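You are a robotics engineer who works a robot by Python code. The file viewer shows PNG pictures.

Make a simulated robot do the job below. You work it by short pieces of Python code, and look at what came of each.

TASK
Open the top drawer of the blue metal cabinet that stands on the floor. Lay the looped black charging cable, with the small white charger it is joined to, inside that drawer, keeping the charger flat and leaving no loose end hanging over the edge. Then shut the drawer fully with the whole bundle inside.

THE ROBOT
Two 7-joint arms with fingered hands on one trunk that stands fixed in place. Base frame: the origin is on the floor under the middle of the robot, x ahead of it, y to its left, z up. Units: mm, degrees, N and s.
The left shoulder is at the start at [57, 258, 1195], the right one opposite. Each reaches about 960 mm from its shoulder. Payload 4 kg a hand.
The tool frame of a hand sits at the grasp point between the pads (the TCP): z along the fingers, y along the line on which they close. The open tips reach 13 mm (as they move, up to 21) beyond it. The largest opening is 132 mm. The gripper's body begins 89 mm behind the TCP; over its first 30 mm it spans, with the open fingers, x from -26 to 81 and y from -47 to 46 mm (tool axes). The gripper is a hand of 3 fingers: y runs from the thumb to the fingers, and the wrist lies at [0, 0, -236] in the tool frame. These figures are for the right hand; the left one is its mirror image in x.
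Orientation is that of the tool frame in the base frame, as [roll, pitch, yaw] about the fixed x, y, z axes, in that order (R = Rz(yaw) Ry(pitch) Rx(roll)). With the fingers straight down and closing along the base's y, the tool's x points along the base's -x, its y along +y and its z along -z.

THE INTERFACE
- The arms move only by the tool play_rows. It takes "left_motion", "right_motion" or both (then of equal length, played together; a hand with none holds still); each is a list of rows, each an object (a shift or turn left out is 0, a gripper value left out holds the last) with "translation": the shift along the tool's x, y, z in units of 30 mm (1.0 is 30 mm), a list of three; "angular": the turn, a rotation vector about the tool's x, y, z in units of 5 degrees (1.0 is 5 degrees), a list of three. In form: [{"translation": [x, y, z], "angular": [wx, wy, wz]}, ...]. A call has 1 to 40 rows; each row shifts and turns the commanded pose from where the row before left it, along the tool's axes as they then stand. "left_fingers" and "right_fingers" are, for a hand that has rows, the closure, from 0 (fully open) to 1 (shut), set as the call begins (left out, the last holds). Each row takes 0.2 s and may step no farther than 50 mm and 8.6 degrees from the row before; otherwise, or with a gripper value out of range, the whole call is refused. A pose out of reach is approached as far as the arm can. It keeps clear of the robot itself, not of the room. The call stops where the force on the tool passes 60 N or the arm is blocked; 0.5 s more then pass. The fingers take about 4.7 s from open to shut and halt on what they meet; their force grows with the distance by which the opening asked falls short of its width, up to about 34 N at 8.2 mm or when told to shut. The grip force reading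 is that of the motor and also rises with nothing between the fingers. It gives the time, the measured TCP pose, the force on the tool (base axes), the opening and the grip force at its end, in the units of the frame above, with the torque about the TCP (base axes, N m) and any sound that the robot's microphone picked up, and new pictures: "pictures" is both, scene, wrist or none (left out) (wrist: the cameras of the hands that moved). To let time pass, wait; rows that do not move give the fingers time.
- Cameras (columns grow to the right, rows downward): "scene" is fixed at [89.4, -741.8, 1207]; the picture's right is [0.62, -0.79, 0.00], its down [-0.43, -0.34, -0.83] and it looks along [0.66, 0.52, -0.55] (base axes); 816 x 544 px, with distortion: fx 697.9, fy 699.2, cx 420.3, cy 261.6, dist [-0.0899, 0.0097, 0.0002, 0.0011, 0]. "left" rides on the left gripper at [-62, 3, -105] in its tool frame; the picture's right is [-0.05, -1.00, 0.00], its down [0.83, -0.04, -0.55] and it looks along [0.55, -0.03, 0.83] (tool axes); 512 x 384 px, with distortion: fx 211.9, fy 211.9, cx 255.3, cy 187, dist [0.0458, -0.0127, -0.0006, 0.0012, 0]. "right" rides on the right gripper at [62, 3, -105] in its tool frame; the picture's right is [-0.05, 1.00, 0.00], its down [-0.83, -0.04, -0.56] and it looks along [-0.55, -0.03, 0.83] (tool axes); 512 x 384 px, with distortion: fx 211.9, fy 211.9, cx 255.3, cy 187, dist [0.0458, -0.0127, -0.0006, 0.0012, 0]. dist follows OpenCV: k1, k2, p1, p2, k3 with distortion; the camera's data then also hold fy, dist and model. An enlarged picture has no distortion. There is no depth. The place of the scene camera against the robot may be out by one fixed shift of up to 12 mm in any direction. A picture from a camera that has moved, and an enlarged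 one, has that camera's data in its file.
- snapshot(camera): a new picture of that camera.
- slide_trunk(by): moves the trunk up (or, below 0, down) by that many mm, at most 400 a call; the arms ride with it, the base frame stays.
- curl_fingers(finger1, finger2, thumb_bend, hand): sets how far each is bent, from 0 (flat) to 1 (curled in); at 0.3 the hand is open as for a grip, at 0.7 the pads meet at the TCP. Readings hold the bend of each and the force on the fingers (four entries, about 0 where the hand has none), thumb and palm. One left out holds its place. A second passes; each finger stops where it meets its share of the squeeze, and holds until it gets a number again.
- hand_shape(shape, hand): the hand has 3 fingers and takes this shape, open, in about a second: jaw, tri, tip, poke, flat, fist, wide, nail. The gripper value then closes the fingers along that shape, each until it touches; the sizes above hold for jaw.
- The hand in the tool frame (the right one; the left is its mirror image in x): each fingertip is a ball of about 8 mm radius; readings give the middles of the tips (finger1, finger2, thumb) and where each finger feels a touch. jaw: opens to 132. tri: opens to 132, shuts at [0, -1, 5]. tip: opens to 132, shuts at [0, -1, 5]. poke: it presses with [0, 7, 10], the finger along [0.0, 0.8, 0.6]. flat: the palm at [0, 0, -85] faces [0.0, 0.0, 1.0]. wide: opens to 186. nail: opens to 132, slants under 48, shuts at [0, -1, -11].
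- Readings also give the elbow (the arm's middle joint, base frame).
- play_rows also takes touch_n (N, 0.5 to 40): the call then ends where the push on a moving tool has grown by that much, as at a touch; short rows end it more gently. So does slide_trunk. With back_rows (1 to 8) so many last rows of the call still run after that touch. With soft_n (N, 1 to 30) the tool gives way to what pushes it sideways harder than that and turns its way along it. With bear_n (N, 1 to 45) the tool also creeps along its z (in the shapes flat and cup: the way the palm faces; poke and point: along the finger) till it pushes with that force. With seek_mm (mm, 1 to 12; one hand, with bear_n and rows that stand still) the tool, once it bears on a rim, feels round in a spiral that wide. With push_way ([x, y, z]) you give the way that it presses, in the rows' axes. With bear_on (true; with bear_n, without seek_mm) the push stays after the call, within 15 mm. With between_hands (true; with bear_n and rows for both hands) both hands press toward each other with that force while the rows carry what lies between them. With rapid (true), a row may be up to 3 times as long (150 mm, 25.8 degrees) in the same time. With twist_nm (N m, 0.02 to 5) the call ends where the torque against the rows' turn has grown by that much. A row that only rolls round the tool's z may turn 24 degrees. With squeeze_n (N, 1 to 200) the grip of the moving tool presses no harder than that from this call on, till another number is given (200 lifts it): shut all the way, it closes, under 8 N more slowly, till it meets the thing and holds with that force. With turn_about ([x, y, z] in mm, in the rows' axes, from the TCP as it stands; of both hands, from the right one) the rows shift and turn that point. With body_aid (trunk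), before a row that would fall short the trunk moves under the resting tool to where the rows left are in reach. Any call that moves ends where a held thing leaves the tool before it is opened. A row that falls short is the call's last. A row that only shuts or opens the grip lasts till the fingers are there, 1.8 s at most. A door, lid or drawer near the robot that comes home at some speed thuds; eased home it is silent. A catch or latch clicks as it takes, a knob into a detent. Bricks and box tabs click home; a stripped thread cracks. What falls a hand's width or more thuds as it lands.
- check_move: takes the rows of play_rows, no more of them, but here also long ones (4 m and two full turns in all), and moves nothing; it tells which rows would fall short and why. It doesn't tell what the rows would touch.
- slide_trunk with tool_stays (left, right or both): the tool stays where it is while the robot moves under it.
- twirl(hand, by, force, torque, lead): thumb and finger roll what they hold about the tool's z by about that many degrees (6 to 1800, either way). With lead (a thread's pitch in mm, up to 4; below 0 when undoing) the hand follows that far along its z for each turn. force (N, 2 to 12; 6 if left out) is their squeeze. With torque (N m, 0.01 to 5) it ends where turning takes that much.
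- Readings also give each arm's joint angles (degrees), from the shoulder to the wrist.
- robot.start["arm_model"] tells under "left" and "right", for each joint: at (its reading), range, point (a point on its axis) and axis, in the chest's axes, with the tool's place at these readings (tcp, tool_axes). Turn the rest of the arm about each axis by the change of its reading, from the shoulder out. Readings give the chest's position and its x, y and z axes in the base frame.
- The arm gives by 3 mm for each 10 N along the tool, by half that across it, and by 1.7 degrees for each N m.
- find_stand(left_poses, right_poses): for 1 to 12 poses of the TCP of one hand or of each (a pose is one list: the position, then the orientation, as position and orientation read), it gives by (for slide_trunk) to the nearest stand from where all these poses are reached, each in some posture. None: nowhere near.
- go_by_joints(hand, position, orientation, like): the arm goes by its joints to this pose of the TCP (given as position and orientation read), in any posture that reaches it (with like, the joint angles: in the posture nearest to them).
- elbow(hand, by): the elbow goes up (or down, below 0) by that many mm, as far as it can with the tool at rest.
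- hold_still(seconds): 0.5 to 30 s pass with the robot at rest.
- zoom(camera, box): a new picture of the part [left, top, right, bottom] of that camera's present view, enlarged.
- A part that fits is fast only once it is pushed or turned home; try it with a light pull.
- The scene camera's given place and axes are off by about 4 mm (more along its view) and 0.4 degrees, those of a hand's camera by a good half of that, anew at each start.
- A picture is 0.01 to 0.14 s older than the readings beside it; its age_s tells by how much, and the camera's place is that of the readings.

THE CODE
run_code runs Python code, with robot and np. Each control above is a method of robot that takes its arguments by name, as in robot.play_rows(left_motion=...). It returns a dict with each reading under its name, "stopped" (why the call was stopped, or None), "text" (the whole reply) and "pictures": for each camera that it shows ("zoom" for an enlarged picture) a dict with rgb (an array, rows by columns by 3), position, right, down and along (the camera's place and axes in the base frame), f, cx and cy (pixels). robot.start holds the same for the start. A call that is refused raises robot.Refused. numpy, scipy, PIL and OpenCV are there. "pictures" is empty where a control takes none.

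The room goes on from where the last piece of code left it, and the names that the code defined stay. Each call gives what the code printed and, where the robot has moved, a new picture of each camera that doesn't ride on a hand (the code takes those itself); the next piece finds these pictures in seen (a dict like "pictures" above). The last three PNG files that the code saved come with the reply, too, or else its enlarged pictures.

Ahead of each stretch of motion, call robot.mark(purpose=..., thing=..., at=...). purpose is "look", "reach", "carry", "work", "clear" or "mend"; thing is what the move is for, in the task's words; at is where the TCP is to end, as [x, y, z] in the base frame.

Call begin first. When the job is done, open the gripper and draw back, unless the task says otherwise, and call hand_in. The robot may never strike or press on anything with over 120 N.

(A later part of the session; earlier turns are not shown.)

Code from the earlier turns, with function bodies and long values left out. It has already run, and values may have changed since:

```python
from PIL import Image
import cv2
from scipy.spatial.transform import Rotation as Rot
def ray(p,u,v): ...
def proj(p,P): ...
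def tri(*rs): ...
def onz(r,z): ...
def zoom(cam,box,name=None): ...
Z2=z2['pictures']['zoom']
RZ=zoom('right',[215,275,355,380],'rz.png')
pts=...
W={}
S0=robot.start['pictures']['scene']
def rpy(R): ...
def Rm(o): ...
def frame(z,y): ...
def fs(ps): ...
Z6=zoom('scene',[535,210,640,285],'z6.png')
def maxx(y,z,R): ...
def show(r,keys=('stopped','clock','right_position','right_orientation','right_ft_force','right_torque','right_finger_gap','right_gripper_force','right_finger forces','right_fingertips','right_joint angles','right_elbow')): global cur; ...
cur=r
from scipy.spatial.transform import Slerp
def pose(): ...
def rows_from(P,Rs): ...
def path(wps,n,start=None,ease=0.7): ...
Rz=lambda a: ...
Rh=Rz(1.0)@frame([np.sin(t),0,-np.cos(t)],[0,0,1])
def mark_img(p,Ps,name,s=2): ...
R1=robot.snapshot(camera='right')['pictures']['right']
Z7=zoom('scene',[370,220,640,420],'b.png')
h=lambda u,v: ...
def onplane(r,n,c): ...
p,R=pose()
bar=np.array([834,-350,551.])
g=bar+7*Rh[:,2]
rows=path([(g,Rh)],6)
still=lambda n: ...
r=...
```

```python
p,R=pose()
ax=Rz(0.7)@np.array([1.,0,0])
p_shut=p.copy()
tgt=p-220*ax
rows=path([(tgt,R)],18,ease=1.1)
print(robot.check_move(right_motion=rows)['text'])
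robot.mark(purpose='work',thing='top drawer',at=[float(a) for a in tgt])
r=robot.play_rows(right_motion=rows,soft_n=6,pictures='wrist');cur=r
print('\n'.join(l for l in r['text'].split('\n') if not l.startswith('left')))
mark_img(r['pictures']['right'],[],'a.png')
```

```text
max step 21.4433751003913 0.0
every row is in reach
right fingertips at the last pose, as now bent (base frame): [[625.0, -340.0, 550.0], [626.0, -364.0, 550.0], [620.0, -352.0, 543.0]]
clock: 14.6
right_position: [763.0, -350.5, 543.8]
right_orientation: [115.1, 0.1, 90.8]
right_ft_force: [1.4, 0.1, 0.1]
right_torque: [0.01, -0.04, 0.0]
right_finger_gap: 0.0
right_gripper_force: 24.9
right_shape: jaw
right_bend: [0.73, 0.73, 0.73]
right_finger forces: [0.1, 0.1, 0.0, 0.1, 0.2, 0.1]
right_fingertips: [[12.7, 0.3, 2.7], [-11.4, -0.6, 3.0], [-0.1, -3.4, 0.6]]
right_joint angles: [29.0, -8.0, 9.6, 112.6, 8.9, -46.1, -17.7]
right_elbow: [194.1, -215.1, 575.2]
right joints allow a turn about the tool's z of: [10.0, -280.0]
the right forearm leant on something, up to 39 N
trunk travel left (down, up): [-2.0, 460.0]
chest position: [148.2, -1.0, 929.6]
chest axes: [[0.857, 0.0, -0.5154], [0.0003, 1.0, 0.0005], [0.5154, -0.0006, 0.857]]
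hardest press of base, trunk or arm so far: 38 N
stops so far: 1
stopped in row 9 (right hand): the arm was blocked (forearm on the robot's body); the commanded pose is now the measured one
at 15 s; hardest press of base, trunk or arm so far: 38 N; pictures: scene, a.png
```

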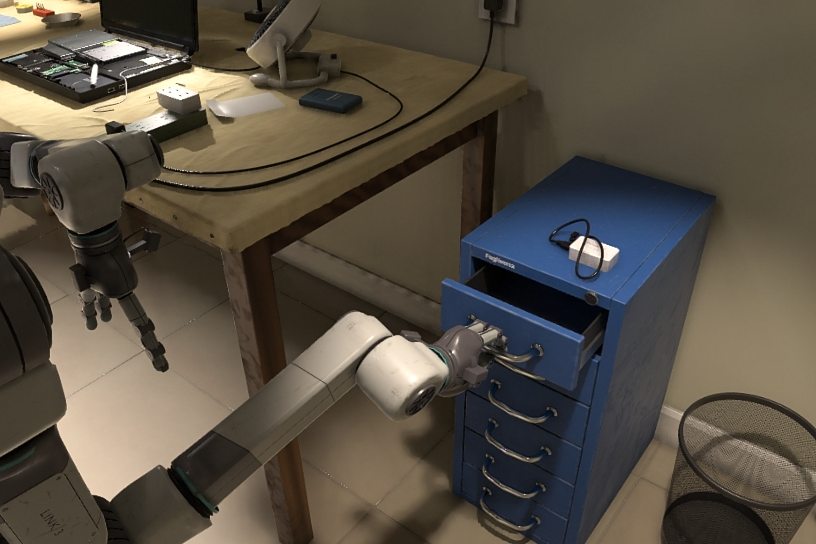

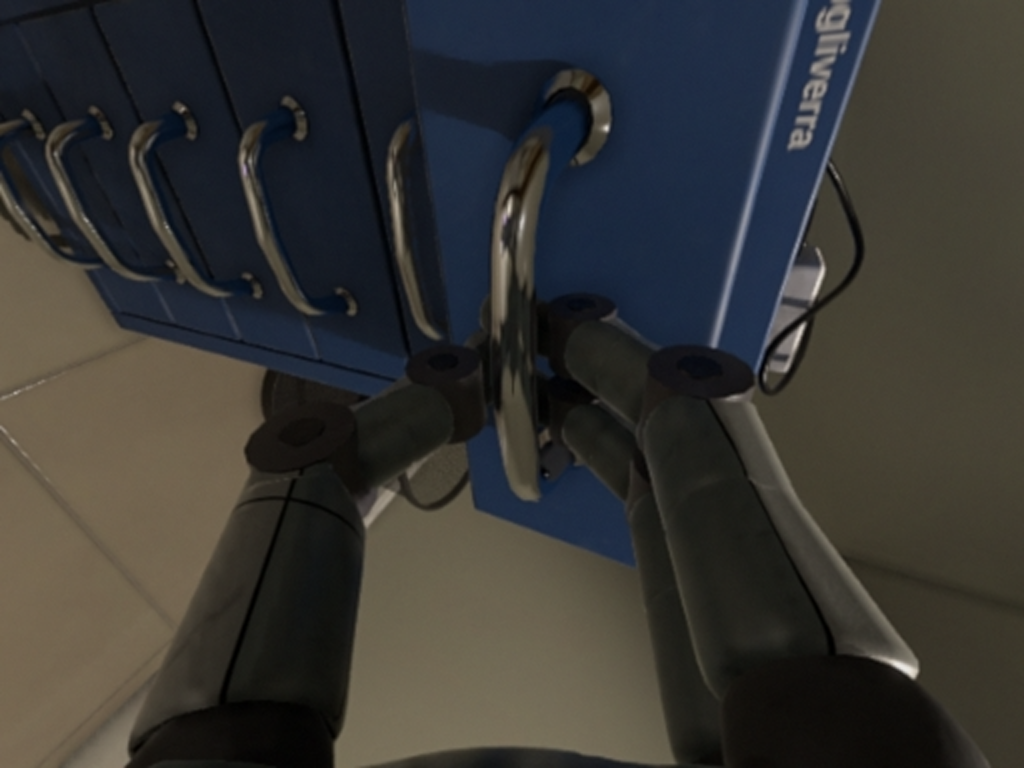

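```python
p,R=pose()
robot.mark(purpose='mend',thing='elbow clear of the body, to pull the top drawer',at=[float(a) for a in p])
r=robot.elbow(hand='right',by=70);cur=r
def rt(r): print('\n'.join(l for l in r['text'].split('\n') if not l.startswith('left') or l.startswith('left_elbow')))
rt(r)
```

```text
clock: 15.4
left_elbow: [452.5, 367.9, 748.2]
right_position: [763.4, -350.5, 543.7]
right_orientation: [115.1, 0.2, 90.8]
right_ft_force: [0.1, -0.2, 0.2]
right_torque: [0.01, -0.04, -0.01]
right_finger_gap: 0.0
right_gripper_force: 25.3
right_shape: jaw
right_bend: [0.73, 0.73, 0.74]
right_finger forces: [0.0, 0.0, 0.0, 0.0, 0.0, 0.1]
right_fingertips: [[12.7, 0.3, 2.7], [-11.4, -0.6, 3.0], [-0.1, -3.4, 0.6]]
right_joint angles: [28.9, -7.2, 9.1, 112.5, 8.8, -45.8, -16.8]
right_elbow: [197.7, -221.1, 573.1]
right hand out of reach, approached as far as the arm can: row 1
the right forearm leant on something, up to 35 N
trunk travel left (down, up): [-2.0, 460.0]
chest position: [148.3, -1.0, 929.4]
chest axes: [[0.8568, 0.0002, -0.5156], [0.0001, 1.0, 0.0005], [0.5156, -0.0005, 0.8568]]
hardest press of base, trunk or arm so far: 38 N
stops so far: 2
stopped (right hand): the arm was blocked (forearm on the robot's body); the commanded pose is now the measured one
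at 15 s; hardest press of base, trunk or arm so far: 38 N; pictures: scene
```

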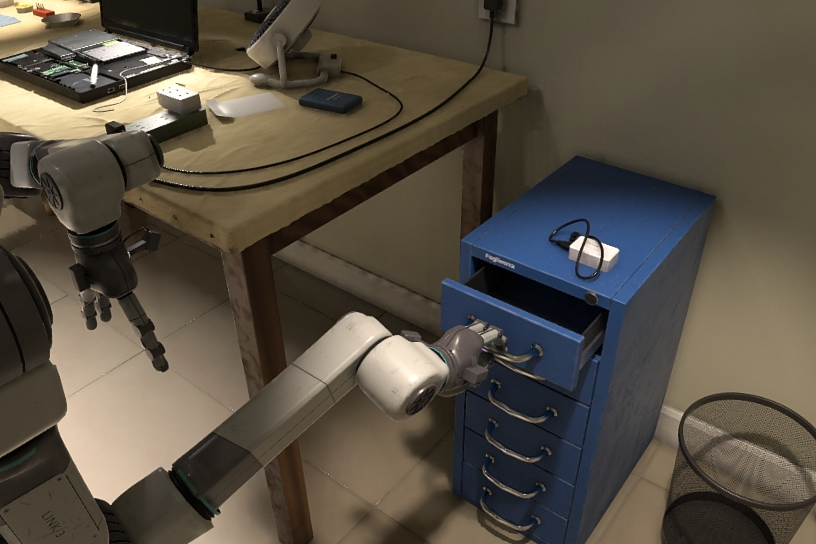

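```python
L1=robot.snapshot(camera='left')['pictures']['left']
L1b=dict(L1);L1b['rgb']=(255*(L1['rgb']/255.)**0.55).astype(np.uint8)
mark_img(L1b,[cur['right_elbow']],'a.png')
Z8=zoom('scene',[0,340,300,544]);Z8['rgb']=(255*(Z8['rgb']/255.)**0.6).astype(np.uint8);mark_img(Z8,[cur['right_elbow']],'b.png',1)
print(proj(S0,[cur['right_elbow']]))
AM=robot.start['arm_model']['right']
def fk(q,rd=None):
    rd=rd or cur
    T=np.eye(4);pts_=[]
    for i in range(7):
        pt=np.array(AM['point'][i]);a=np.array(AM['axis'][i]);a=a/np.linalg.norm(a)
        pts_.append((T@np.r_[pt,1])[:3])
        Ri=Rot.from_rotvec(a*np.radians(q[i]-AM['at'][i])).as_matrix()
        Ti=np.eye(4);Ti[:3,:3]=Ri;Ti[:3,3]=pt-Ri@pt
        T=T@Ti
    C=np.array(rd['chest axes']).T;c=np.array(rd['chest position'])
    return c+C@(T@np.r_[AM['tcp'],1])[:3], C@T[:3,:3]@np.array(AM['tool_axes']).T, np.array([c+C@x for x in pts_])
P_,R_,J_=fk(cur['right_joint angles']);print(P_,np.array(rpy(R_)));print(J_)
p,R=pose()
tgt=p_shut-220*ax;tgt[2]=p[2]
c=robot.check_move(right_motion=path([(tgt,R)],12));print({k:v for k,v in c.items() if k!='pictures'})
```

```text
[[ 86.9 559.4]]
[ 762.  -349.8  549.6] [114.9   0.2  90.9]
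[[ 180.1 -184.1  911.1]
 [ 180.2 -257.7  911.1]
 [ 176.7 -245.   810.1]
 [ 199.6 -220.3  572.8]
 [ 320.6 -241.4  582.5]
 [ 547.6 -352.7  649.1]
 [ 597.5 -352.   626. ]]
max step 17.34481489514753 0.0
{'stopped': None, 'text': 'every row is in reach\nright fingertips at the last pose, as now bent (base frame): [[623.0, -339.0, 545.0], [624.0, -363.0, 545.0], [621.0, -351.0, 543.0]]', 'every row is in reach': '', 'right fingertips at the last pose, as now bent (base frame)': [[623.0, -339.0, 545.0], [624.0, -363.0, 545.0], [621.0, -351.0, 543.0]]}
at 15 s; hardest press of base, trunk or arm so far: 38 N; pictures: scene, a.png, b.png
```

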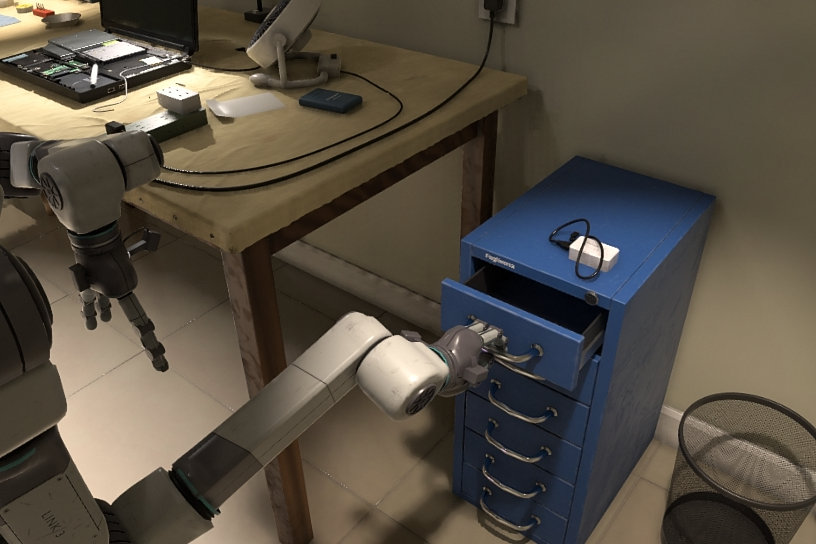

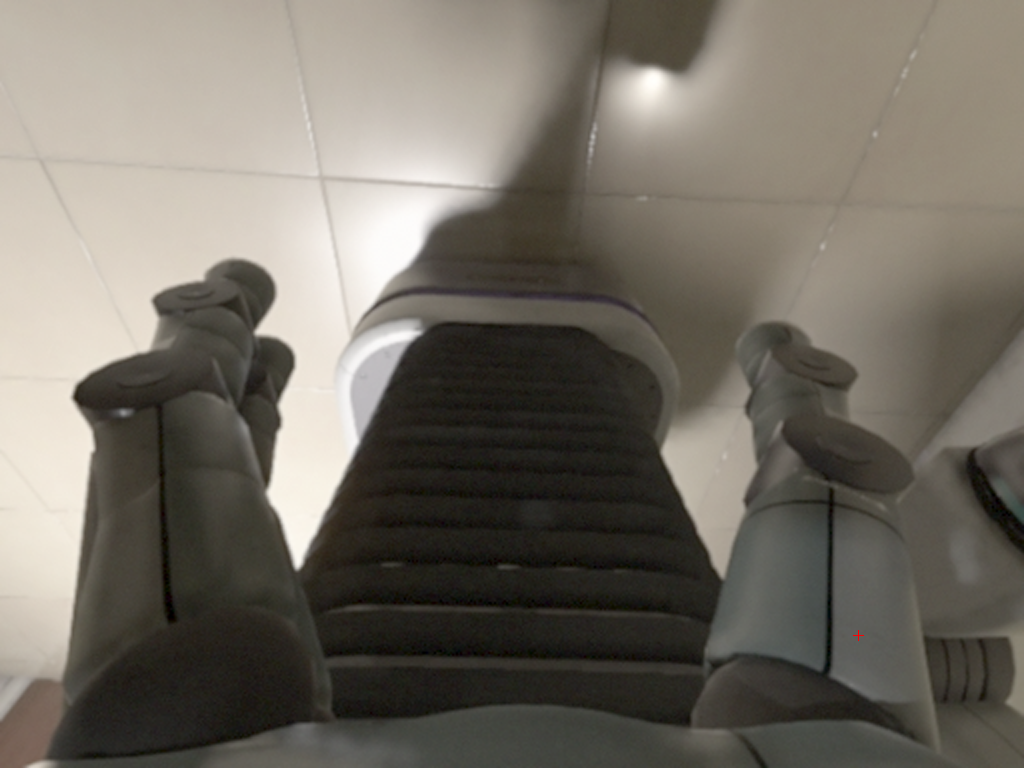

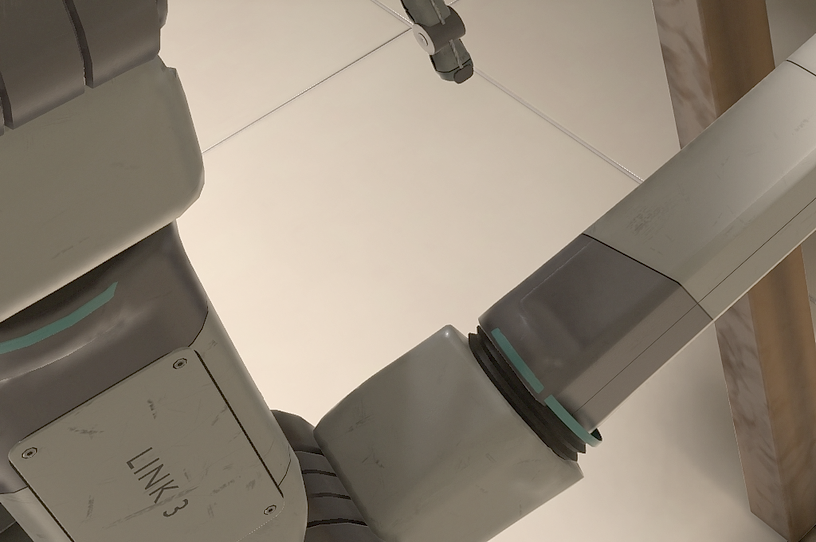

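```python
r=robot.hold_still(seconds=0.5);cur=r;rt(r)
for a in (30,90):
    print(a,robot.check_move(right_motion=[{'angular':[0,0,1]}]*(a//5))['text'])
```

```text
clock: 15.9
left_elbow: [452.5, 367.9, 748.2]
right_position: [763.4, -350.5, 543.7]
right_orientation: [115.1, 0.2, 90.8]
right_ft_force: [0.1, -1.3, 0.9]
right_mean force: [-0.06, 0.26, -0.05]
right_torque: [-0.01, -0.01, -0.01]
right_finger_gap: 0.0
right_gripper_force: 24.6
right_shape: jaw
right_bend: [0.73, 0.73, 0.74]
right_finger forces: [0.0, 0.0, 0.0, 0.0, 0.0, 0.1]
right_fingertips: [[12.7, 0.3, 2.7], [-11.4, -0.6, 3.0], [-0.1, -3.4, 0.6]]
right_joint angles: [28.9, -7.3, 9.1, 112.5, 8.8, -45.8, -16.8]
right_elbow: [197.7, -221.1, 573.1]
the right forearm leant on something, up to 6 N
trunk travel left (down, up): [-2.0, 460.0]
chest position: [148.3, -1.0, 929.4]
chest axes: [[0.8568, 0.0002, -0.5156], [0.0, 1.0, 0.0005], [0.5156, -0.0005, 0.8568]]
hardest press of base, trunk or arm so far: 38 N
stops so far: 2
30 every row is in reach
right fingertips at the last pose, as now bent (base frame): [[768.0, -339.0, 550.0], [763.0, -360.0, 539.0], [763.0, -348.0, 543.0]]
90 every row is in reach
right fingertips at the last pose, as now bent (base frame): [[771.0, -350.0, 556.0], [760.0, -350.0, 534.0], [764.0, -347.0, 546.0]]
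at 16 s; hardest press of base, trunk or arm so far: 38 N; pictures: scene
```

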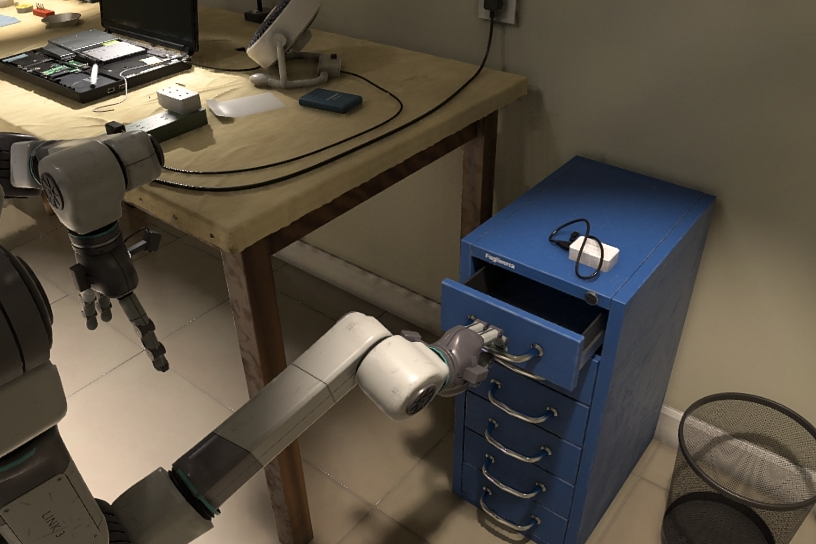

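```python
r=robot.elbow(hand='right',by=70);cur=r;rt(r)
```

```text
clock: 17.8
left_elbow: [452.5, 367.9, 748.2]
right_position: [762.3, -351.0, 545.0]
right_orientation: [115.1, 0.1, 90.7]
right_ft_force: [-0.9, 0.4, 0.0]
right_torque: [-0.02, -0.05, -0.02]
right_finger_gap: 0.0
right_gripper_force: 25.0
right_shape: jaw
right_bend: [0.73, 0.73, 0.74]
right_finger forces: [0.1, 0.1, 0.1, 0.0, 0.0, 0.0]
right_fingertips: [[12.7, 0.3, 2.7], [-11.4, -0.6, 3.0], [-0.1, -3.4, 0.6]]
right_joint angles: [26.1, 39.5, -20.2, 108.6, -11.3, -34.2, 52.1]
right_elbow: [183.7, -466.5, 640.2]
the right forearm leant on something, up to 6 N
trunk travel left (down, up): [-2.0, 460.0]
chest position: [147.1, -0.8, 930.0]
chest axes: [[0.8572, 0.0007, -0.515], [0.0, 1.0, 0.0013], [0.515, -0.0011, 0.8572]]
hardest press of base, trunk or arm so far: 38 N
stops so far: 2
at 18 s; hardest press of base, trunk or arm so far: 38 N; pictures: scene
```

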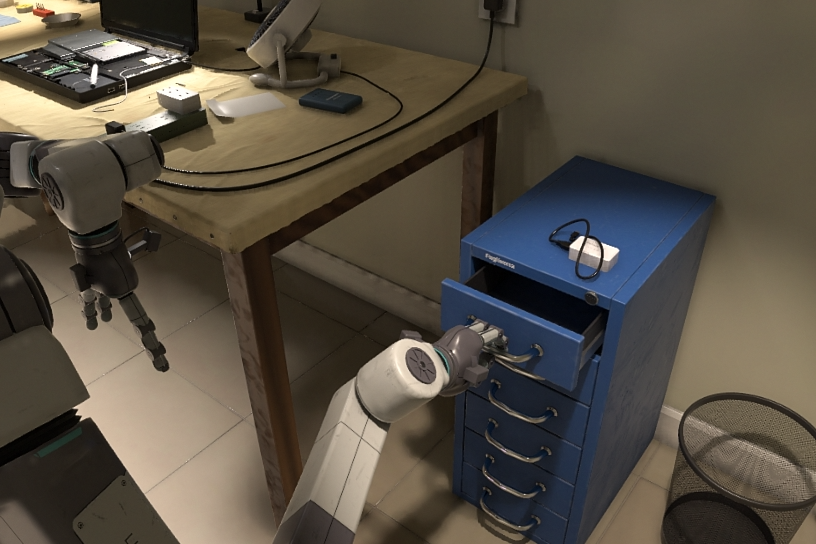

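```python
p,R=pose()
tgt=p-140*ax
rows=path([(tgt,R)],14,ease=1.2)
robot.mark(purpose='work',thing='top drawer',at=[float(a) for a in tgt])
r=robot.play_rows(right_motion=rows,pictures='wrist');cur=r;rt(r)
mark_img(r['pictures']['right'],[],'a.png')
Z9=zoom('scene',[370,200,670,460],'b.png')
Z10=zoom('scene',[535,210,640,285],'c.png')
```

```text
max step 18.12083763659179 0.0
clock: 20.8
left_elbow: [452.5, 367.9, 748.2]
right_position: [622.6, -351.2, 546.0]
right_orientation: [115.0, -0.1, 90.8]
right_ft_force: [3.7, 4.0, -0.2]
right_torque: [-0.01, -0.07, -0.06]
right_finger_gap: 0.0
right_gripper_force: 25.0
right_shape: jaw
right_bend: [0.73, 0.73, 0.74]
right_finger forces: [0.0, 0.0, 0.1, 0.1, 0.0, 0.0]
right_fingertips: [[12.7, 0.3, 2.7], [-11.4, -0.6, 3.0], [-0.1, -3.4, 0.6]]
right_joint angles: [-4.5, 37.2, -5.6, 126.3, -23.3, -29.4, 56.1]
right_elbow: [42.8, -460.8, 670.3]
right joints allow a turn about the tool's z of: [120.0, -290.0]
trunk travel left (down, up): [-2.0, 460.0]
chest position: [146.7, -0.5, 930.1]
chest axes: [[0.8574, 0.0006, -0.5146], [-0.0001, 1.0, 0.001], [0.5146, -0.0008, 0.8574]]
hardest press of base, trunk or arm so far: 38 N
stops so far: 2
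at 21 s; hardest press of base, trunk or arm so far: 38 N; pictures: scene, a.png, b.png, c.png
```

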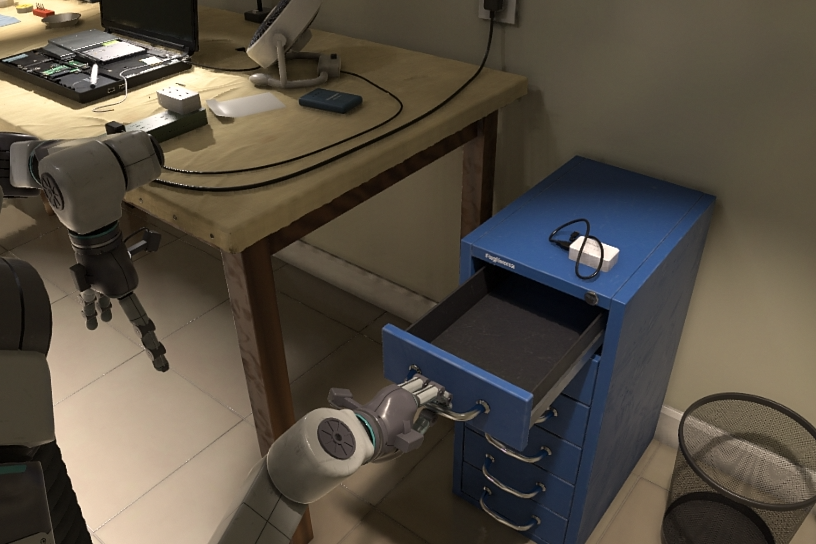

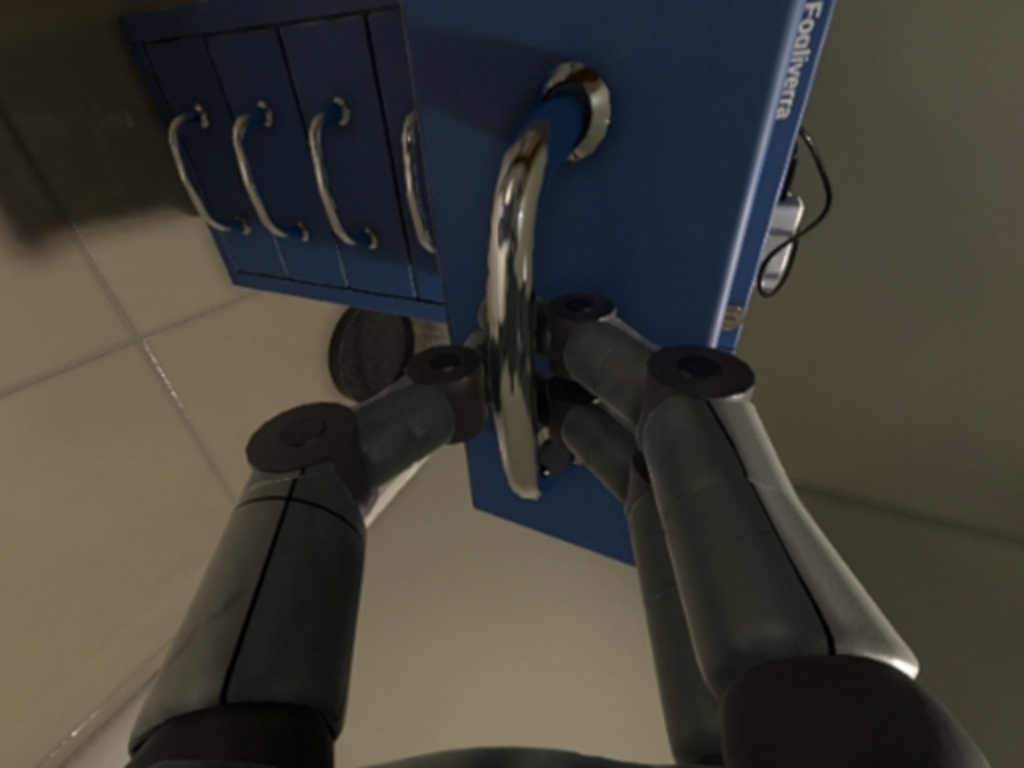

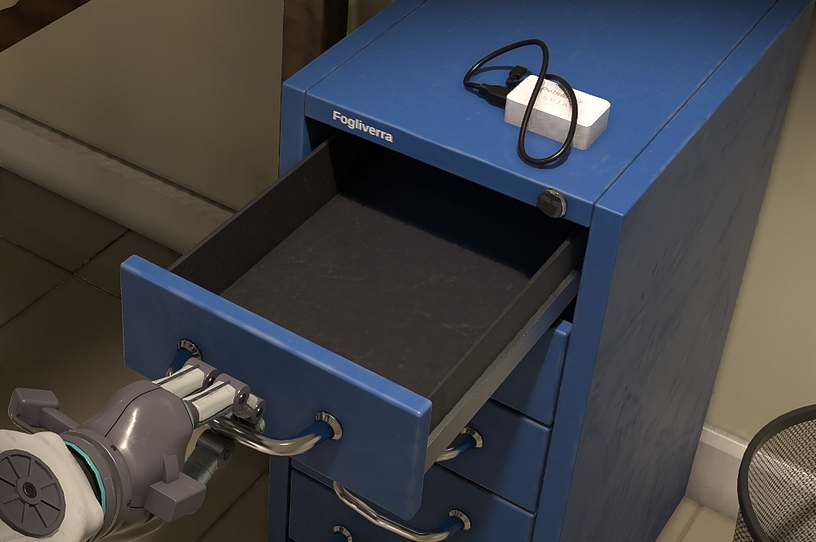

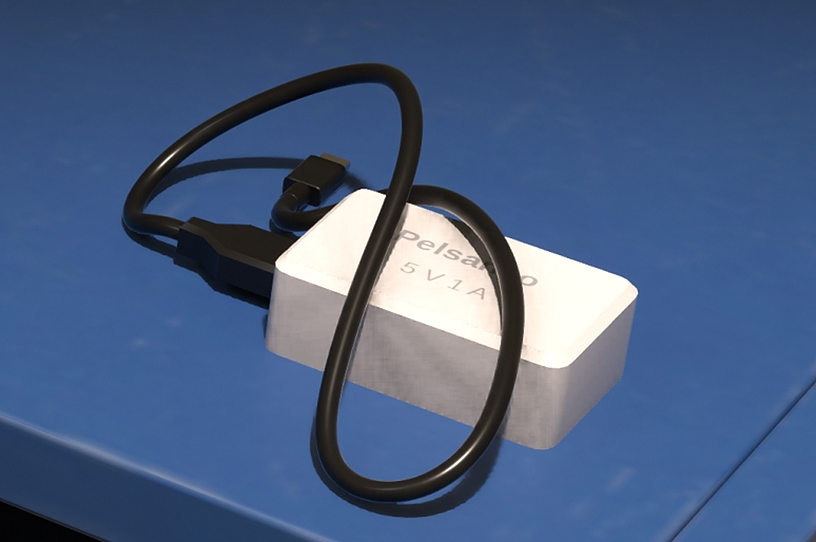

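```python
for y in (-243,-247,-251):
    print(y,[onplane(ray(Z9,*uv),[0,1,0],y) for uv in [(333,137),(170,270),(338,192),(218,297)]])
print('front top',[onz(ray(Z9,*uv),599) for uv in [(121,262),(135,255),(431,400),(421,414)]])
print('right wall top',[onz(ray(Z9,*uv),584) for uv in [(572,238),(432,396)]])
def Rg(t,yaw):
    t=np.radians(t);return Rz(yaw)@frame([np.sin(t),0,-np.cos(t)],[0,-1,0])
for t_ in (14,16,18,20,22,24):
    Rr=Rg(t_,11);g=np.array([939,-403,640.])
    print(t_,fs([(g,Rr),(g+[0,0,60],Rr)]))
```

```text
-243 [array([ 896.2, -243. ,  576.4]), array([ 691.7, -243. ,  572.1]), array([ 909.2, -243. ,  515.3]), array([ 747.5, -243. ,  510.6])]
-247 [array([ 889.7, -247. ,  581.5]), array([ 686.9, -247. ,  577.2]), array([ 902.6, -247. ,  520.8]), array([ 742.3, -247. ,  516.1])]
-251 [array([ 883.2, -251. ,  586.5]), array([ 682. , -251. ,  582.3]), array([ 896.1, -251. ,  526.3]), array([ 737. , -251. ,  521.7])]
front top [array([ 652.4, -232.7,  599. ]), array([ 664. , -235.3,  599. ]), array([ 667.4, -464.3,  599. ]), array([ 653.6, -465.7,  599. ])]
right wall top [array([ 883.7, -453.3,  584. ]), array([ 685. , -456.2,  584. ])]
14 by: None
16 by: None
18 by: None
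20 by: None
22 by: None
24 by: None
at 21 s; hardest press of base, trunk or arm so far: 38 N; pictures: scene
```

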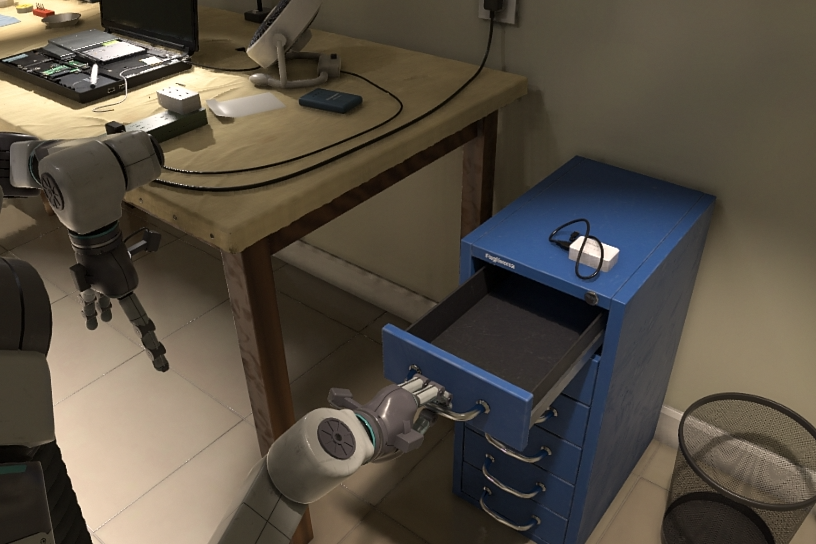

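```python
def slerp(Ra,Rb,s): return Slerp([0,1],Rot.from_matrix(np.array([Ra,Rb])))(s).as_matrix()
p,R=pose()
for t_ in (20,22,24,26,28,30,33):
    Rr=Rg(t_,11);g=np.array([939,-403,640.])
    pre=g-65*Rr[:,2]
    wps=[(p-42*R[:,2],R),([590,-358,660],slerp(R,Rr,.2)),([740,-390,725],slerp(R,Rr,.65)),(pre,Rr),(g,Rr)]
    print(t_,fs([(g,Rr)]),np.linalg.norm(g-236*Rr[:,2]-[180,-258,911]),robot.check_move(right_motion=path(wps,32))['text'])
```

```text
max step 26.633135070141073 5.388570674700878
20 by: None 700.167565822009 right hand would fall short: row 11 (row 11: joint 4, 7 at its end (1 is at the shoulder); short by 13.0 mm and 5.0 degrees; another posture of the arm reaches the last pose; with body_aid the robot looks for a place from which the rows are in reach)
right fingertips at the last pose, as now bent (base frame): [[951.0, -402.0, 641.0], [929.0, -406.0, 633.0], [939.0, -401.0, 639.0]]
max step 26.613106607998905 5.347777730767368
22 by: None 693.3978952818359 right hand would fall short: row 11 (row 11: joint 4, 7 at its end (1 is at the shoulder); short by 7.0 mm and 2.0 degrees; another posture of the arm reaches the last pose; with body_aid the robot looks for a place from which the rows are in reach)
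right fingertips at the last pose, as now bent (base frame): [[951.0, -402.0, 642.0], [929.0, -406.0, 633.0], [939.0, -401.0, 639.0]]
max step 26.59264325180614 5.308784036340648
24 by: None 686.7792191382656 right hand would fall short: row 11 (row 11: joint 4, 7 at its end (1 is at the shoulder); short by 7.0 mm and 2.0 degrees; another posture of the arm reaches the last pose; with body_aid the robot looks for a place from which the rows are in reach)
right fingertips at the last pose, as now bent (base frame): [[951.0, -402.0, 642.0], [929.0, -406.0, 632.0], [939.0, -401.0, 639.0]]
max step 26.57184233139514 5.271644921779051
26 by: 0.0 680.3241240243823 every row is in reach
right fingertips at the last pose, as now bent (base frame): [[951.0, -402.0, 643.0], [930.0, -406.0, 632.0], [939.0, -401.0, 639.0]]
max step 26.55080645681183 5.236414445316094
28 by: 0.0 674.045285190142 every row is in reach
right fingertips at the last pose, as now bent (base frame): [[951.0, -401.0, 643.0], [930.0, -405.0, 632.0], [939.0, -401.0, 639.0]]
max step 26.52964281687001 5.203145161734568
30 by: 0.0 667.9554287263716 every row is in reach
right fingertips at the last pose, as now bent (base frame): [[951.0, -401.0, 643.0], [930.0, -405.0, 631.0], [939.0, -401.0, 639.0]]
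max step 26.497901173385035 5.157029098133031
33 by: 0.0 659.2028340803174 every row is in reach
right fingertips at the last pose, as now bent (base frame): [[950.0, -402.0, 644.0], [930.0, -405.0, 631.0], [939.0, -401.0, 639.0]]
at 21 s; hardest press of base, trunk or arm so far: 38 N; pictures: scene
```

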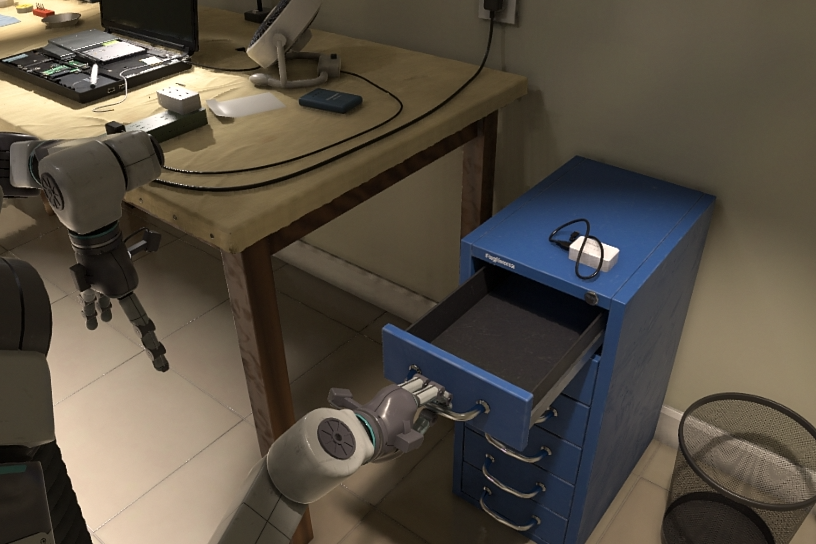

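```python
def Rtr(t,roll,yaw):
    t=np.radians(t);return Rz(yaw)@frame([np.sin(t),0,-np.cos(t)],[0,0,1])@Rz(roll)
def poses_of(rows,start=None):
    p,R=start or pose();out=[]
    for x in rows:
        p=p+R@np.array(x.get('translation',[0,0,0]))*30;R=R@Rot.from_rotvec(np.array(x.get('angular',[0,0,0]))*5,degrees=True).as_matrix();out.append((p,R))
    return out
p,R=pose()
Rr=Rg(23,11);print(np.abs(Rtr(23,90,11)-Rr).max())
g=np.array([939,-403,640.]);pre=g-60*Rr[:,2]
def mk():
    p,R=pose()
    return [(p-40*R[:,2],Rtr(63,0,1)),([598,-356,650],Rtr(48,8,2)),([750,-385,715],Rtr(33,50,7)),(pre,Rr)]
rows=path(mk(),24)
print(robot.check_move(right_motion=rows+path([(g+[6,0,0],Rr)],5,start=(pre,Rr)))['text'])
for pp,RR in poses_of(rows): print(pp,pp+RR@[0,-53,5],pp+RR@[0,53,5])
```

```text
2.498001805406602e-16
max step 31.5208684196277 6.520230734763187
max step 18.243651714276325 0.0
every row is in reach
right fingertips at the last pose, as now bent (base frame): [[957.0, -401.0, 642.0], [935.0, -406.0, 633.0], [945.0, -401.0, 639.0]]
[ 605.3 -351.3  551.2] [ 586.8 -351.6  501.3] [ 632.8 -351.   596.8]
[ 590.3 -351.6  557.7] [ 571.2 -351.8  508. ] [ 618.4 -351.1  602.9]
[ 586.4 -351.9  566.3] [ 566.1 -351.9  517.1] [ 615.5 -351.7  610.9]
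[ 587.1 -352.3  579.7] [ 564.7 -351.2  531.4] [ 618.1 -353.2  622.9]
[ 588.8 -353.   598.4] [ 564.  -350.6  551.3] [ 621.9 -355.2  640. ]
[ 591.6 -353.9  620.8] [ 564.2 -350.1  575.4] [ 627.1 -357.6  660.4]
[ 595.7 -355.3  642.5] [ 565.5 -349.8  599. ] [ 633.6 -360.5  679.5]
[ 601.8 -357.1  657.1] [ 569.5 -348.4  615.6] [ 641.3 -365.5  691.7]
[ 614.7 -360.1  670.7] [ 581.6 -346.7  631.2] [ 654.8 -373.2  703.1]
[ 634.8 -364.3  684.1] [ 601.2 -346.   647.1] [ 675.2 -382.3  713.8]
[ 660.9 -369.3  696.2] [ 627.2 -346.   662.2] [ 701.  -392.3  722.6]
[ 690.3 -374.8  706. ] [ 657.1 -346.6  675.3] [ 729.6 -402.6  728.8]
[ 720.3 -380.   712.5] [ 688.  -347.4  685.5] [ 758.2 -412.3  731.3]
[ 747.6 -384.6  715. ] [ 716.8 -347.8  691.9] [ 783.8 -420.7  729.7]
[ 771.9 -388.4  714.9] [ 743.7 -348.1  694.7] [ 805.4 -428.1  726.7]
[ 795.2 -391.9  714.5] [ 769.6 -348.6  696.9] [ 825.7 -434.6  723.5]
[ 816.9 -395.   713.6] [ 794.1 -349.3  698.4] [ 844.4 -440.1  719.9]
[ 836.6 -397.7  711.9] [ 816.5 -350.1  699. ] [ 861.3 -444.7  716. ]
[ 854.2 -400.   709.8] [ 836.7 -351.   698.7] [ 876.2 -448.4  711.8]
[ 869.7 -402.   707.2] [ 854.4 -351.8  697.9] [ 889.3 -451.5  707.5]
[ 883.2 -403.6  704.4] [ 870.  -352.7  696.5] [ 900.6 -453.9  703.2]
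[ 895.1 -405.1  701.5] [ 883.7 -353.5  694.8] [ 910.6 -455.9  699.1]
[ 905.8 -406.3  698.5] [ 896.1 -354.3  692.9] [ 919.6 -457.6  694.9]
[ 916.  -407.5  695.2] [ 907.8 -355.1  690.6] [ 928.  -459.1  690.6]
at 21 s; hardest press of base, trunk or arm so far: 38 N; pictures: scene
```

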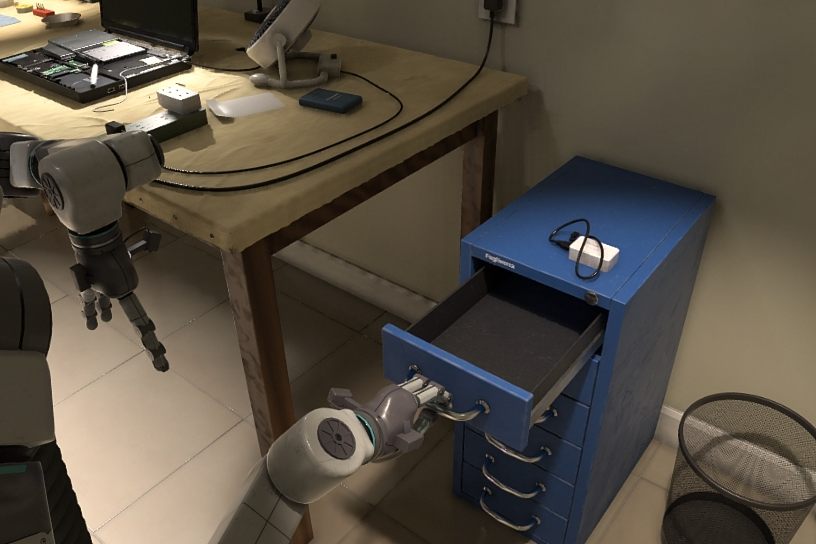

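```python
p,R=pose()
robot.mark(purpose='clear',thing='handle of the top drawer',at=[float(a) for a in p])
r=robot.play_rows(right_motion=still(1),right_fingers=0.8);show(r,('stopped','right_position','right_finger_gap','right_ft_force'))
robot.mark(purpose='reach',thing='white charger with its black cable',at=[float(a) for a in g])
rows=path(mk(),24)
r=robot.play_rows(right_motion=rows,right_fingers=0.35);cur=r;rt(r)
R2=robot.snapshot(camera='right')['pictures']['right']
mark_img(R2,[W[k] for k in W if k.startswith('chg top')],'a.png')
uv=proj(R2,[[949,-385,635]])[0];print(uv)
RZ2=zoom('right',[int(uv[0]-100),int(uv[1]-75),int(uv[0]+100),int(uv[1]+75)]);mark_img(RZ2,[],'b.png')
Z11=zoom('scene',[490,140,700,300],'c.png')
```

```text
stopped None
right_position [624.1, -351.5, 546.9]
right_finger_gap 25.7
right_ft_force [0.1, 0.6, -0.1]
max step 31.699886309510863 6.511063004645255
clock: 30.0
left_elbow: [453.2, 369.5, 746.2]
right_position: [914.4, -408.4, 694.8]
right_orientation: [-179.7, -22.9, 11.0]
right_ft_force: [0.4, -0.1, -0.2]
right_torque: [0.02, 0.01, -0.01]
right_finger_gap: 84.5
right_gripper_force: 0.0
right_shape: jaw
right_bend: [0.44, 0.44, 0.46]
right_finger forces: [0.0, 0.0, 0.0, 0.0, 0.0, 0.0]
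right_fingertips: [[12.7, 50.8, 4.5], [-12.1, 50.9, 5.5], [0.4, -51.7, 4.9]]
right_joint angles: [-36.9, 140.6, 51.0, 67.3, 112.1, -52.4, 99.3]
right_elbow: [443.5, -457.6, 995.0]
right joints allow a turn about the tool's z of: [70.0, -270.0]
trunk travel left (down, up): [-2.0, 460.0]
chest position: [148.4, -1.0, 928.2]
chest axes: [[0.8552, 0.0006, -0.5182], [0.0, 1.0, 0.0012], [0.5182, -0.001, 0.8552]]
hardest press of base, trunk or arm so far: 38 N
stops so far: 2
[235.1 120. ]
at 30 s; hardest press of base, trunk or arm so far: 38 N; pictures: scene, a.png, b.png, c.png
```

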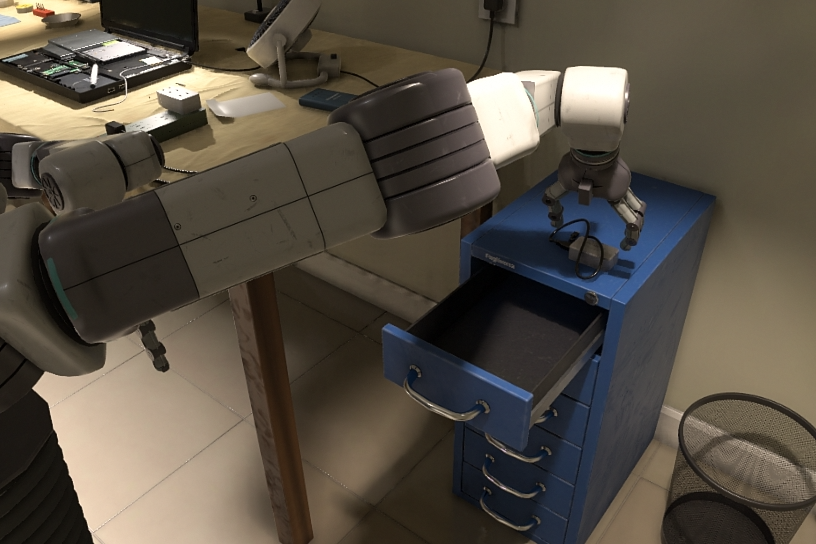

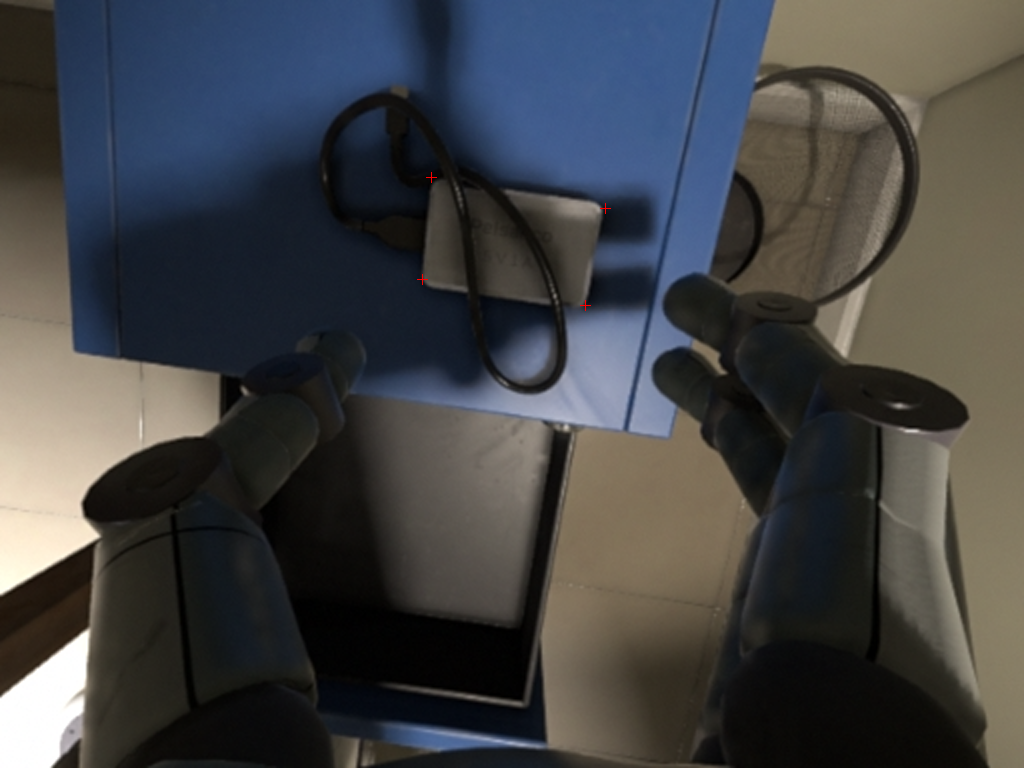

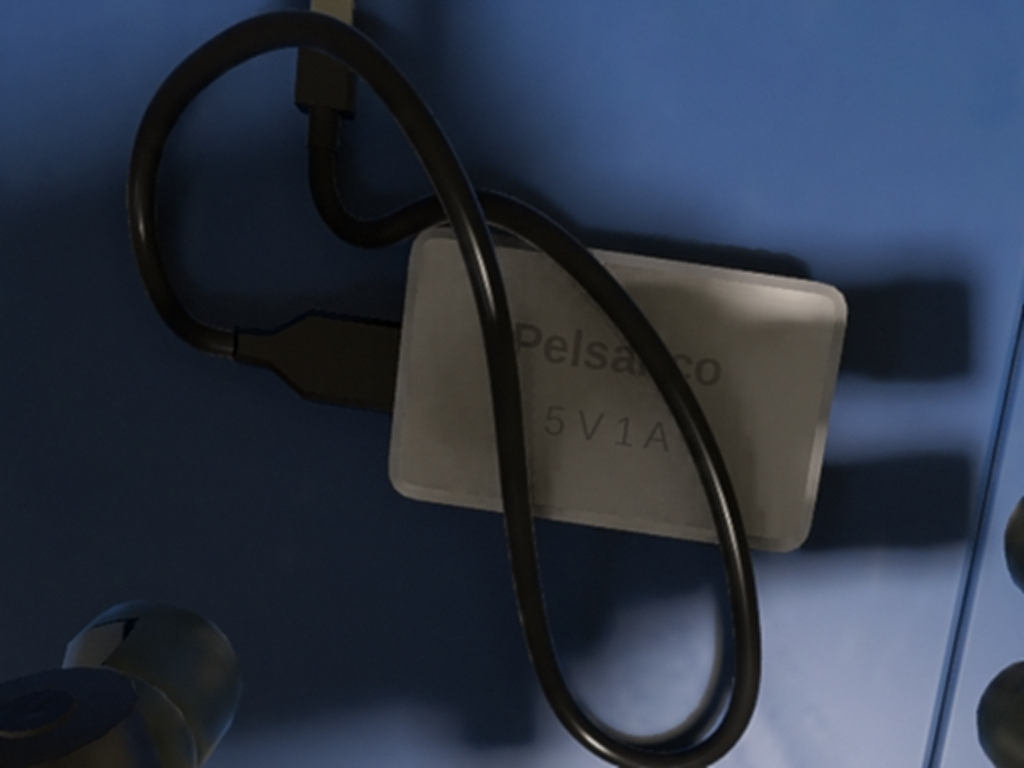

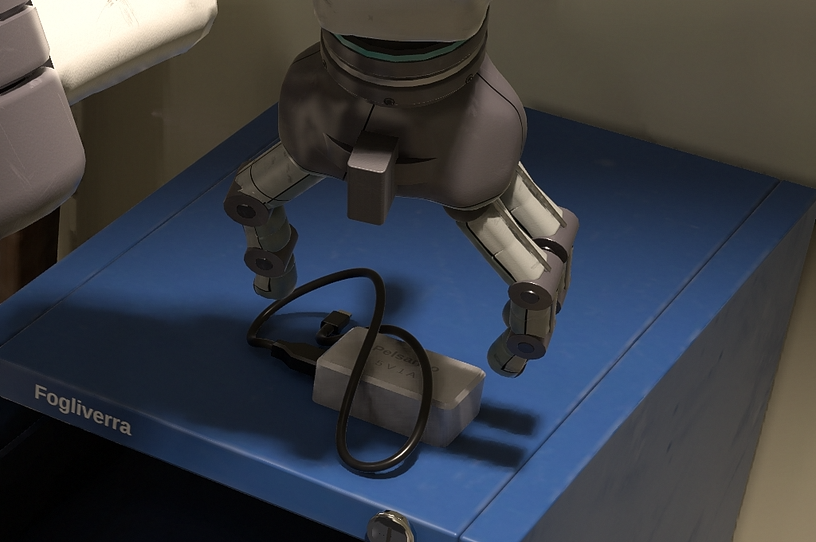

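```python
for z in (642,645):
    print(z,[onz(ray(RZ2,*h(*uv)),z) for uv in [(415,220),(852,287),(805,556),(386,494)]])
print('plug',[onz(ray(RZ2,*h(*uv)),635) for uv in [(392,412),(400,325),(300,398),(310,310),(235,345)]])
print('tri', tri(ray(R2,*h(671,437)),ray(R1,*h(654,490))), tri(ray(R2,*h(671,437)),ray(Z2,663,285)), tri(ray(R2,*h(74,351)),ray(Z2,104,67)))
print('V',tri(ray(RZ2,*h(592,428)),ray(Z6,433,277)),'A',tri(ray(RZ2,*h(657,437)),ray(Z6,477,294)))
print('plug neck',tri(ray(RZ2,*h(300,397)),ray(Z6,221,256)))
p,R=pose();tips=[p+R@np.array(f) for f in cur['right_fingertips']]
def balls(pic,tips,name,s=2,gam=0.7):
    im=cv2.resize((255*(pic['rgb']/255.)**gam).astype(np.uint8),None,fx=s,fy=s,interpolation=cv2.INTER_CUBIC)
    for T in tips:
        d=T-pic['position'];d/=np.linalg.norm(d);a=np.cross(d,[0,0,1.]);a/=np.linalg.norm(a);b=np.cross(d,a)
        c=proj(pic,[T+8*(a*np.cos(t)+b*np.sin(t)) for t in np.linspace(0,6.28,30)])
        cv2.polylines(im,[((c+.5)*s).astype(np.int32)],True,(255,0,0),1)
    Image.fromarray(im).save(name)
balls(R2,tips,'a.png');balls(Z11,tips,'b.png',1)
```

```text
642 [array([ 968.8, -368.8,  642. ]), array([ 968.6, -434.2,  642. ]), array([ 928.8, -434.3,  642. ]), array([ 928.7, -368.7,  642. ])]
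645 [array([ 968.1, -369.5,  645. ]), array([ 968. , -433.7,  645. ]), array([ 928.9, -433.8,  645. ]), array([ 928.8, -369.4,  645. ])]
plug [array([ 941.4, -366.7,  635. ]), array([ 954.7, -366.6,  635. ]), array([ 941.5, -352. ,  635. ]), array([ 954.9, -352.3,  635. ]), array([ 948. , -341.1,  635. ])]
tri (array([ 875.3, -488.4,  619.3]), [np.float64(0.07359670693942968), np.float64(0.07359670693954652)]) (array([ 876.9, -487.7,  623.3]), [np.float64(1.0473447563505223), np.float64(1.0473447563504712)]) (array([ 875.1, -208.2,  622. ]), [np.float64(1.8908130704709538), np.float64(1.8908130704709636)])
V (array([ 942.5, -399. ,  648.6]), [np.float64(0.27051719039547584), np.float64(0.27051719039556654)]) A (array([ 942.7, -408.8,  648.2]), [np.float64(0.09375414537718896), np.float64(0.09375414537730907)])
plug neck (array([ 941.5, -351.8,  635.9]), [np.float64(0.4719986307584284), np.float64(0.4719986307585565)])
at 30 s; hardest press of base, trunk or arm so far: 38 N; pictures: a.png, b.png
```

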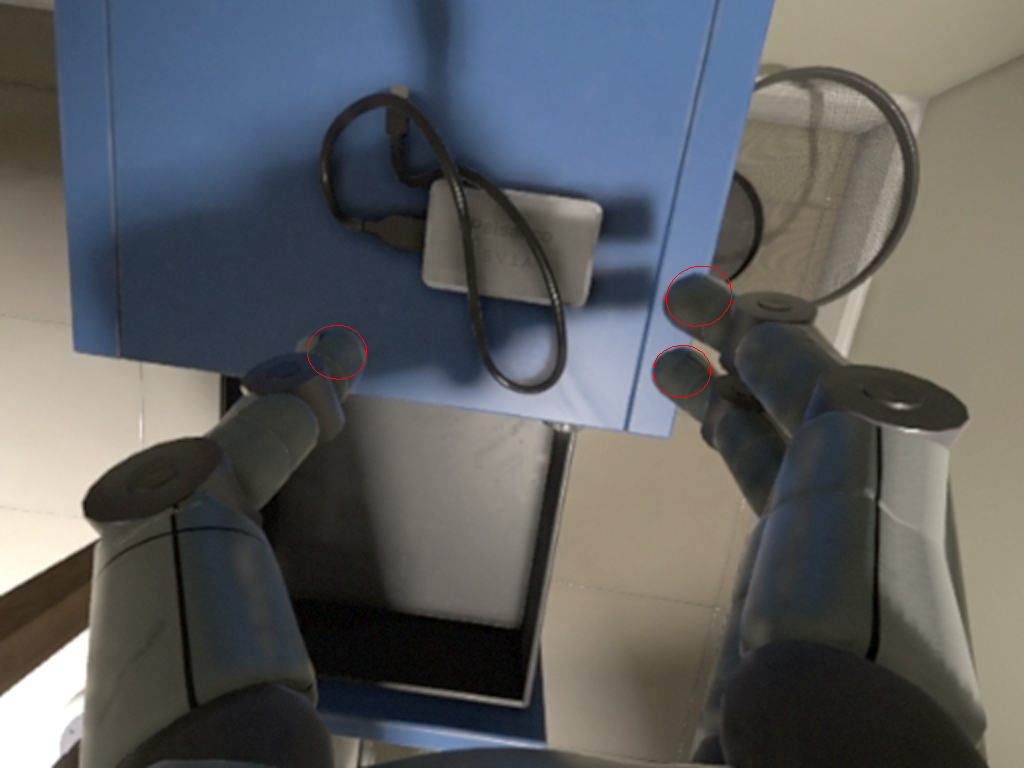

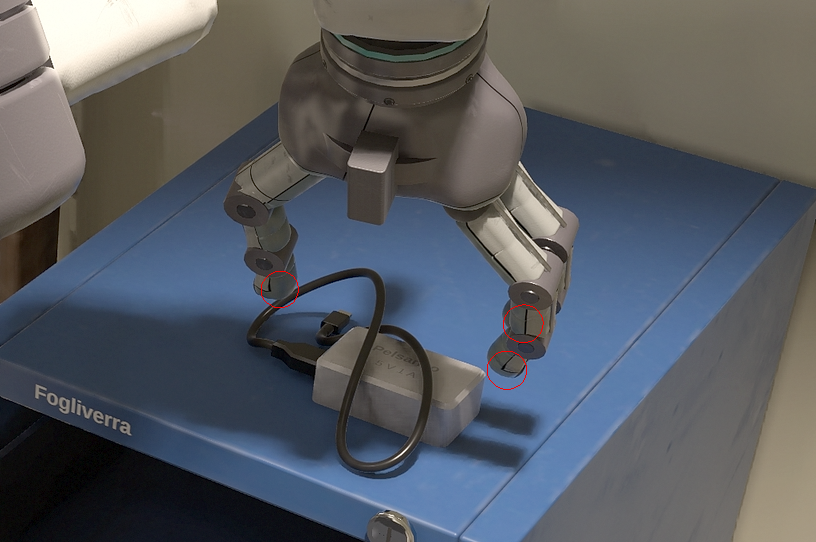

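```python
Rr=Rg(23,10)
g=np.array([938.7,-402.1,639.3])
rows=path([(g,Rr)],7,ease=1.2)
r=robot.play_rows(right_motion=rows,pictures='wrist');show(r)
p,R=pose();tips=[p+R@np.array(f) for f in cur['right_fingertips']];print(np.array(tips))
R3=r['pictures']['right']
balls(R3,tips,'a.png')
Z12=zoom('scene',[525,190,665,300]);balls(Z12,[],'b.png',1)
```

```text
max step 15.768571454606587 0.2989859123234355
stopped None
clock 31.9
right_position [940.6, -403.8, 639.3]
right_orientation [179.9, -23.1, 10.3]
right_ft_force [0.5, 0.0, 0.8]
right_torque [-0.02, 0.0, 0.01]
right_finger_gap 85.1
right_gripper_force 0.1
right_finger forces [0.0, 0.9, 0.1, 0.1, 0.1, 0.0]
right_fingertips [[12.7, 50.8, 4.5], [-12.2, 51.4, 4.9], [0.4, -51.7, 4.9]]
right_joint angles [-48.3, 145.8, 56.9, 56.2, 110.1, -50.5, 97.2]
right_elbow [466.5, -426.9, 953.4]
[[ 962.9 -451.4  640.2]
 [ 940.6 -456.   630.1]
 [ 933.6 -352.5  634.9]]
at 32 s; hardest press of base, trunk or arm so far: 38 N; pictures: scene, a.png, b.png
```

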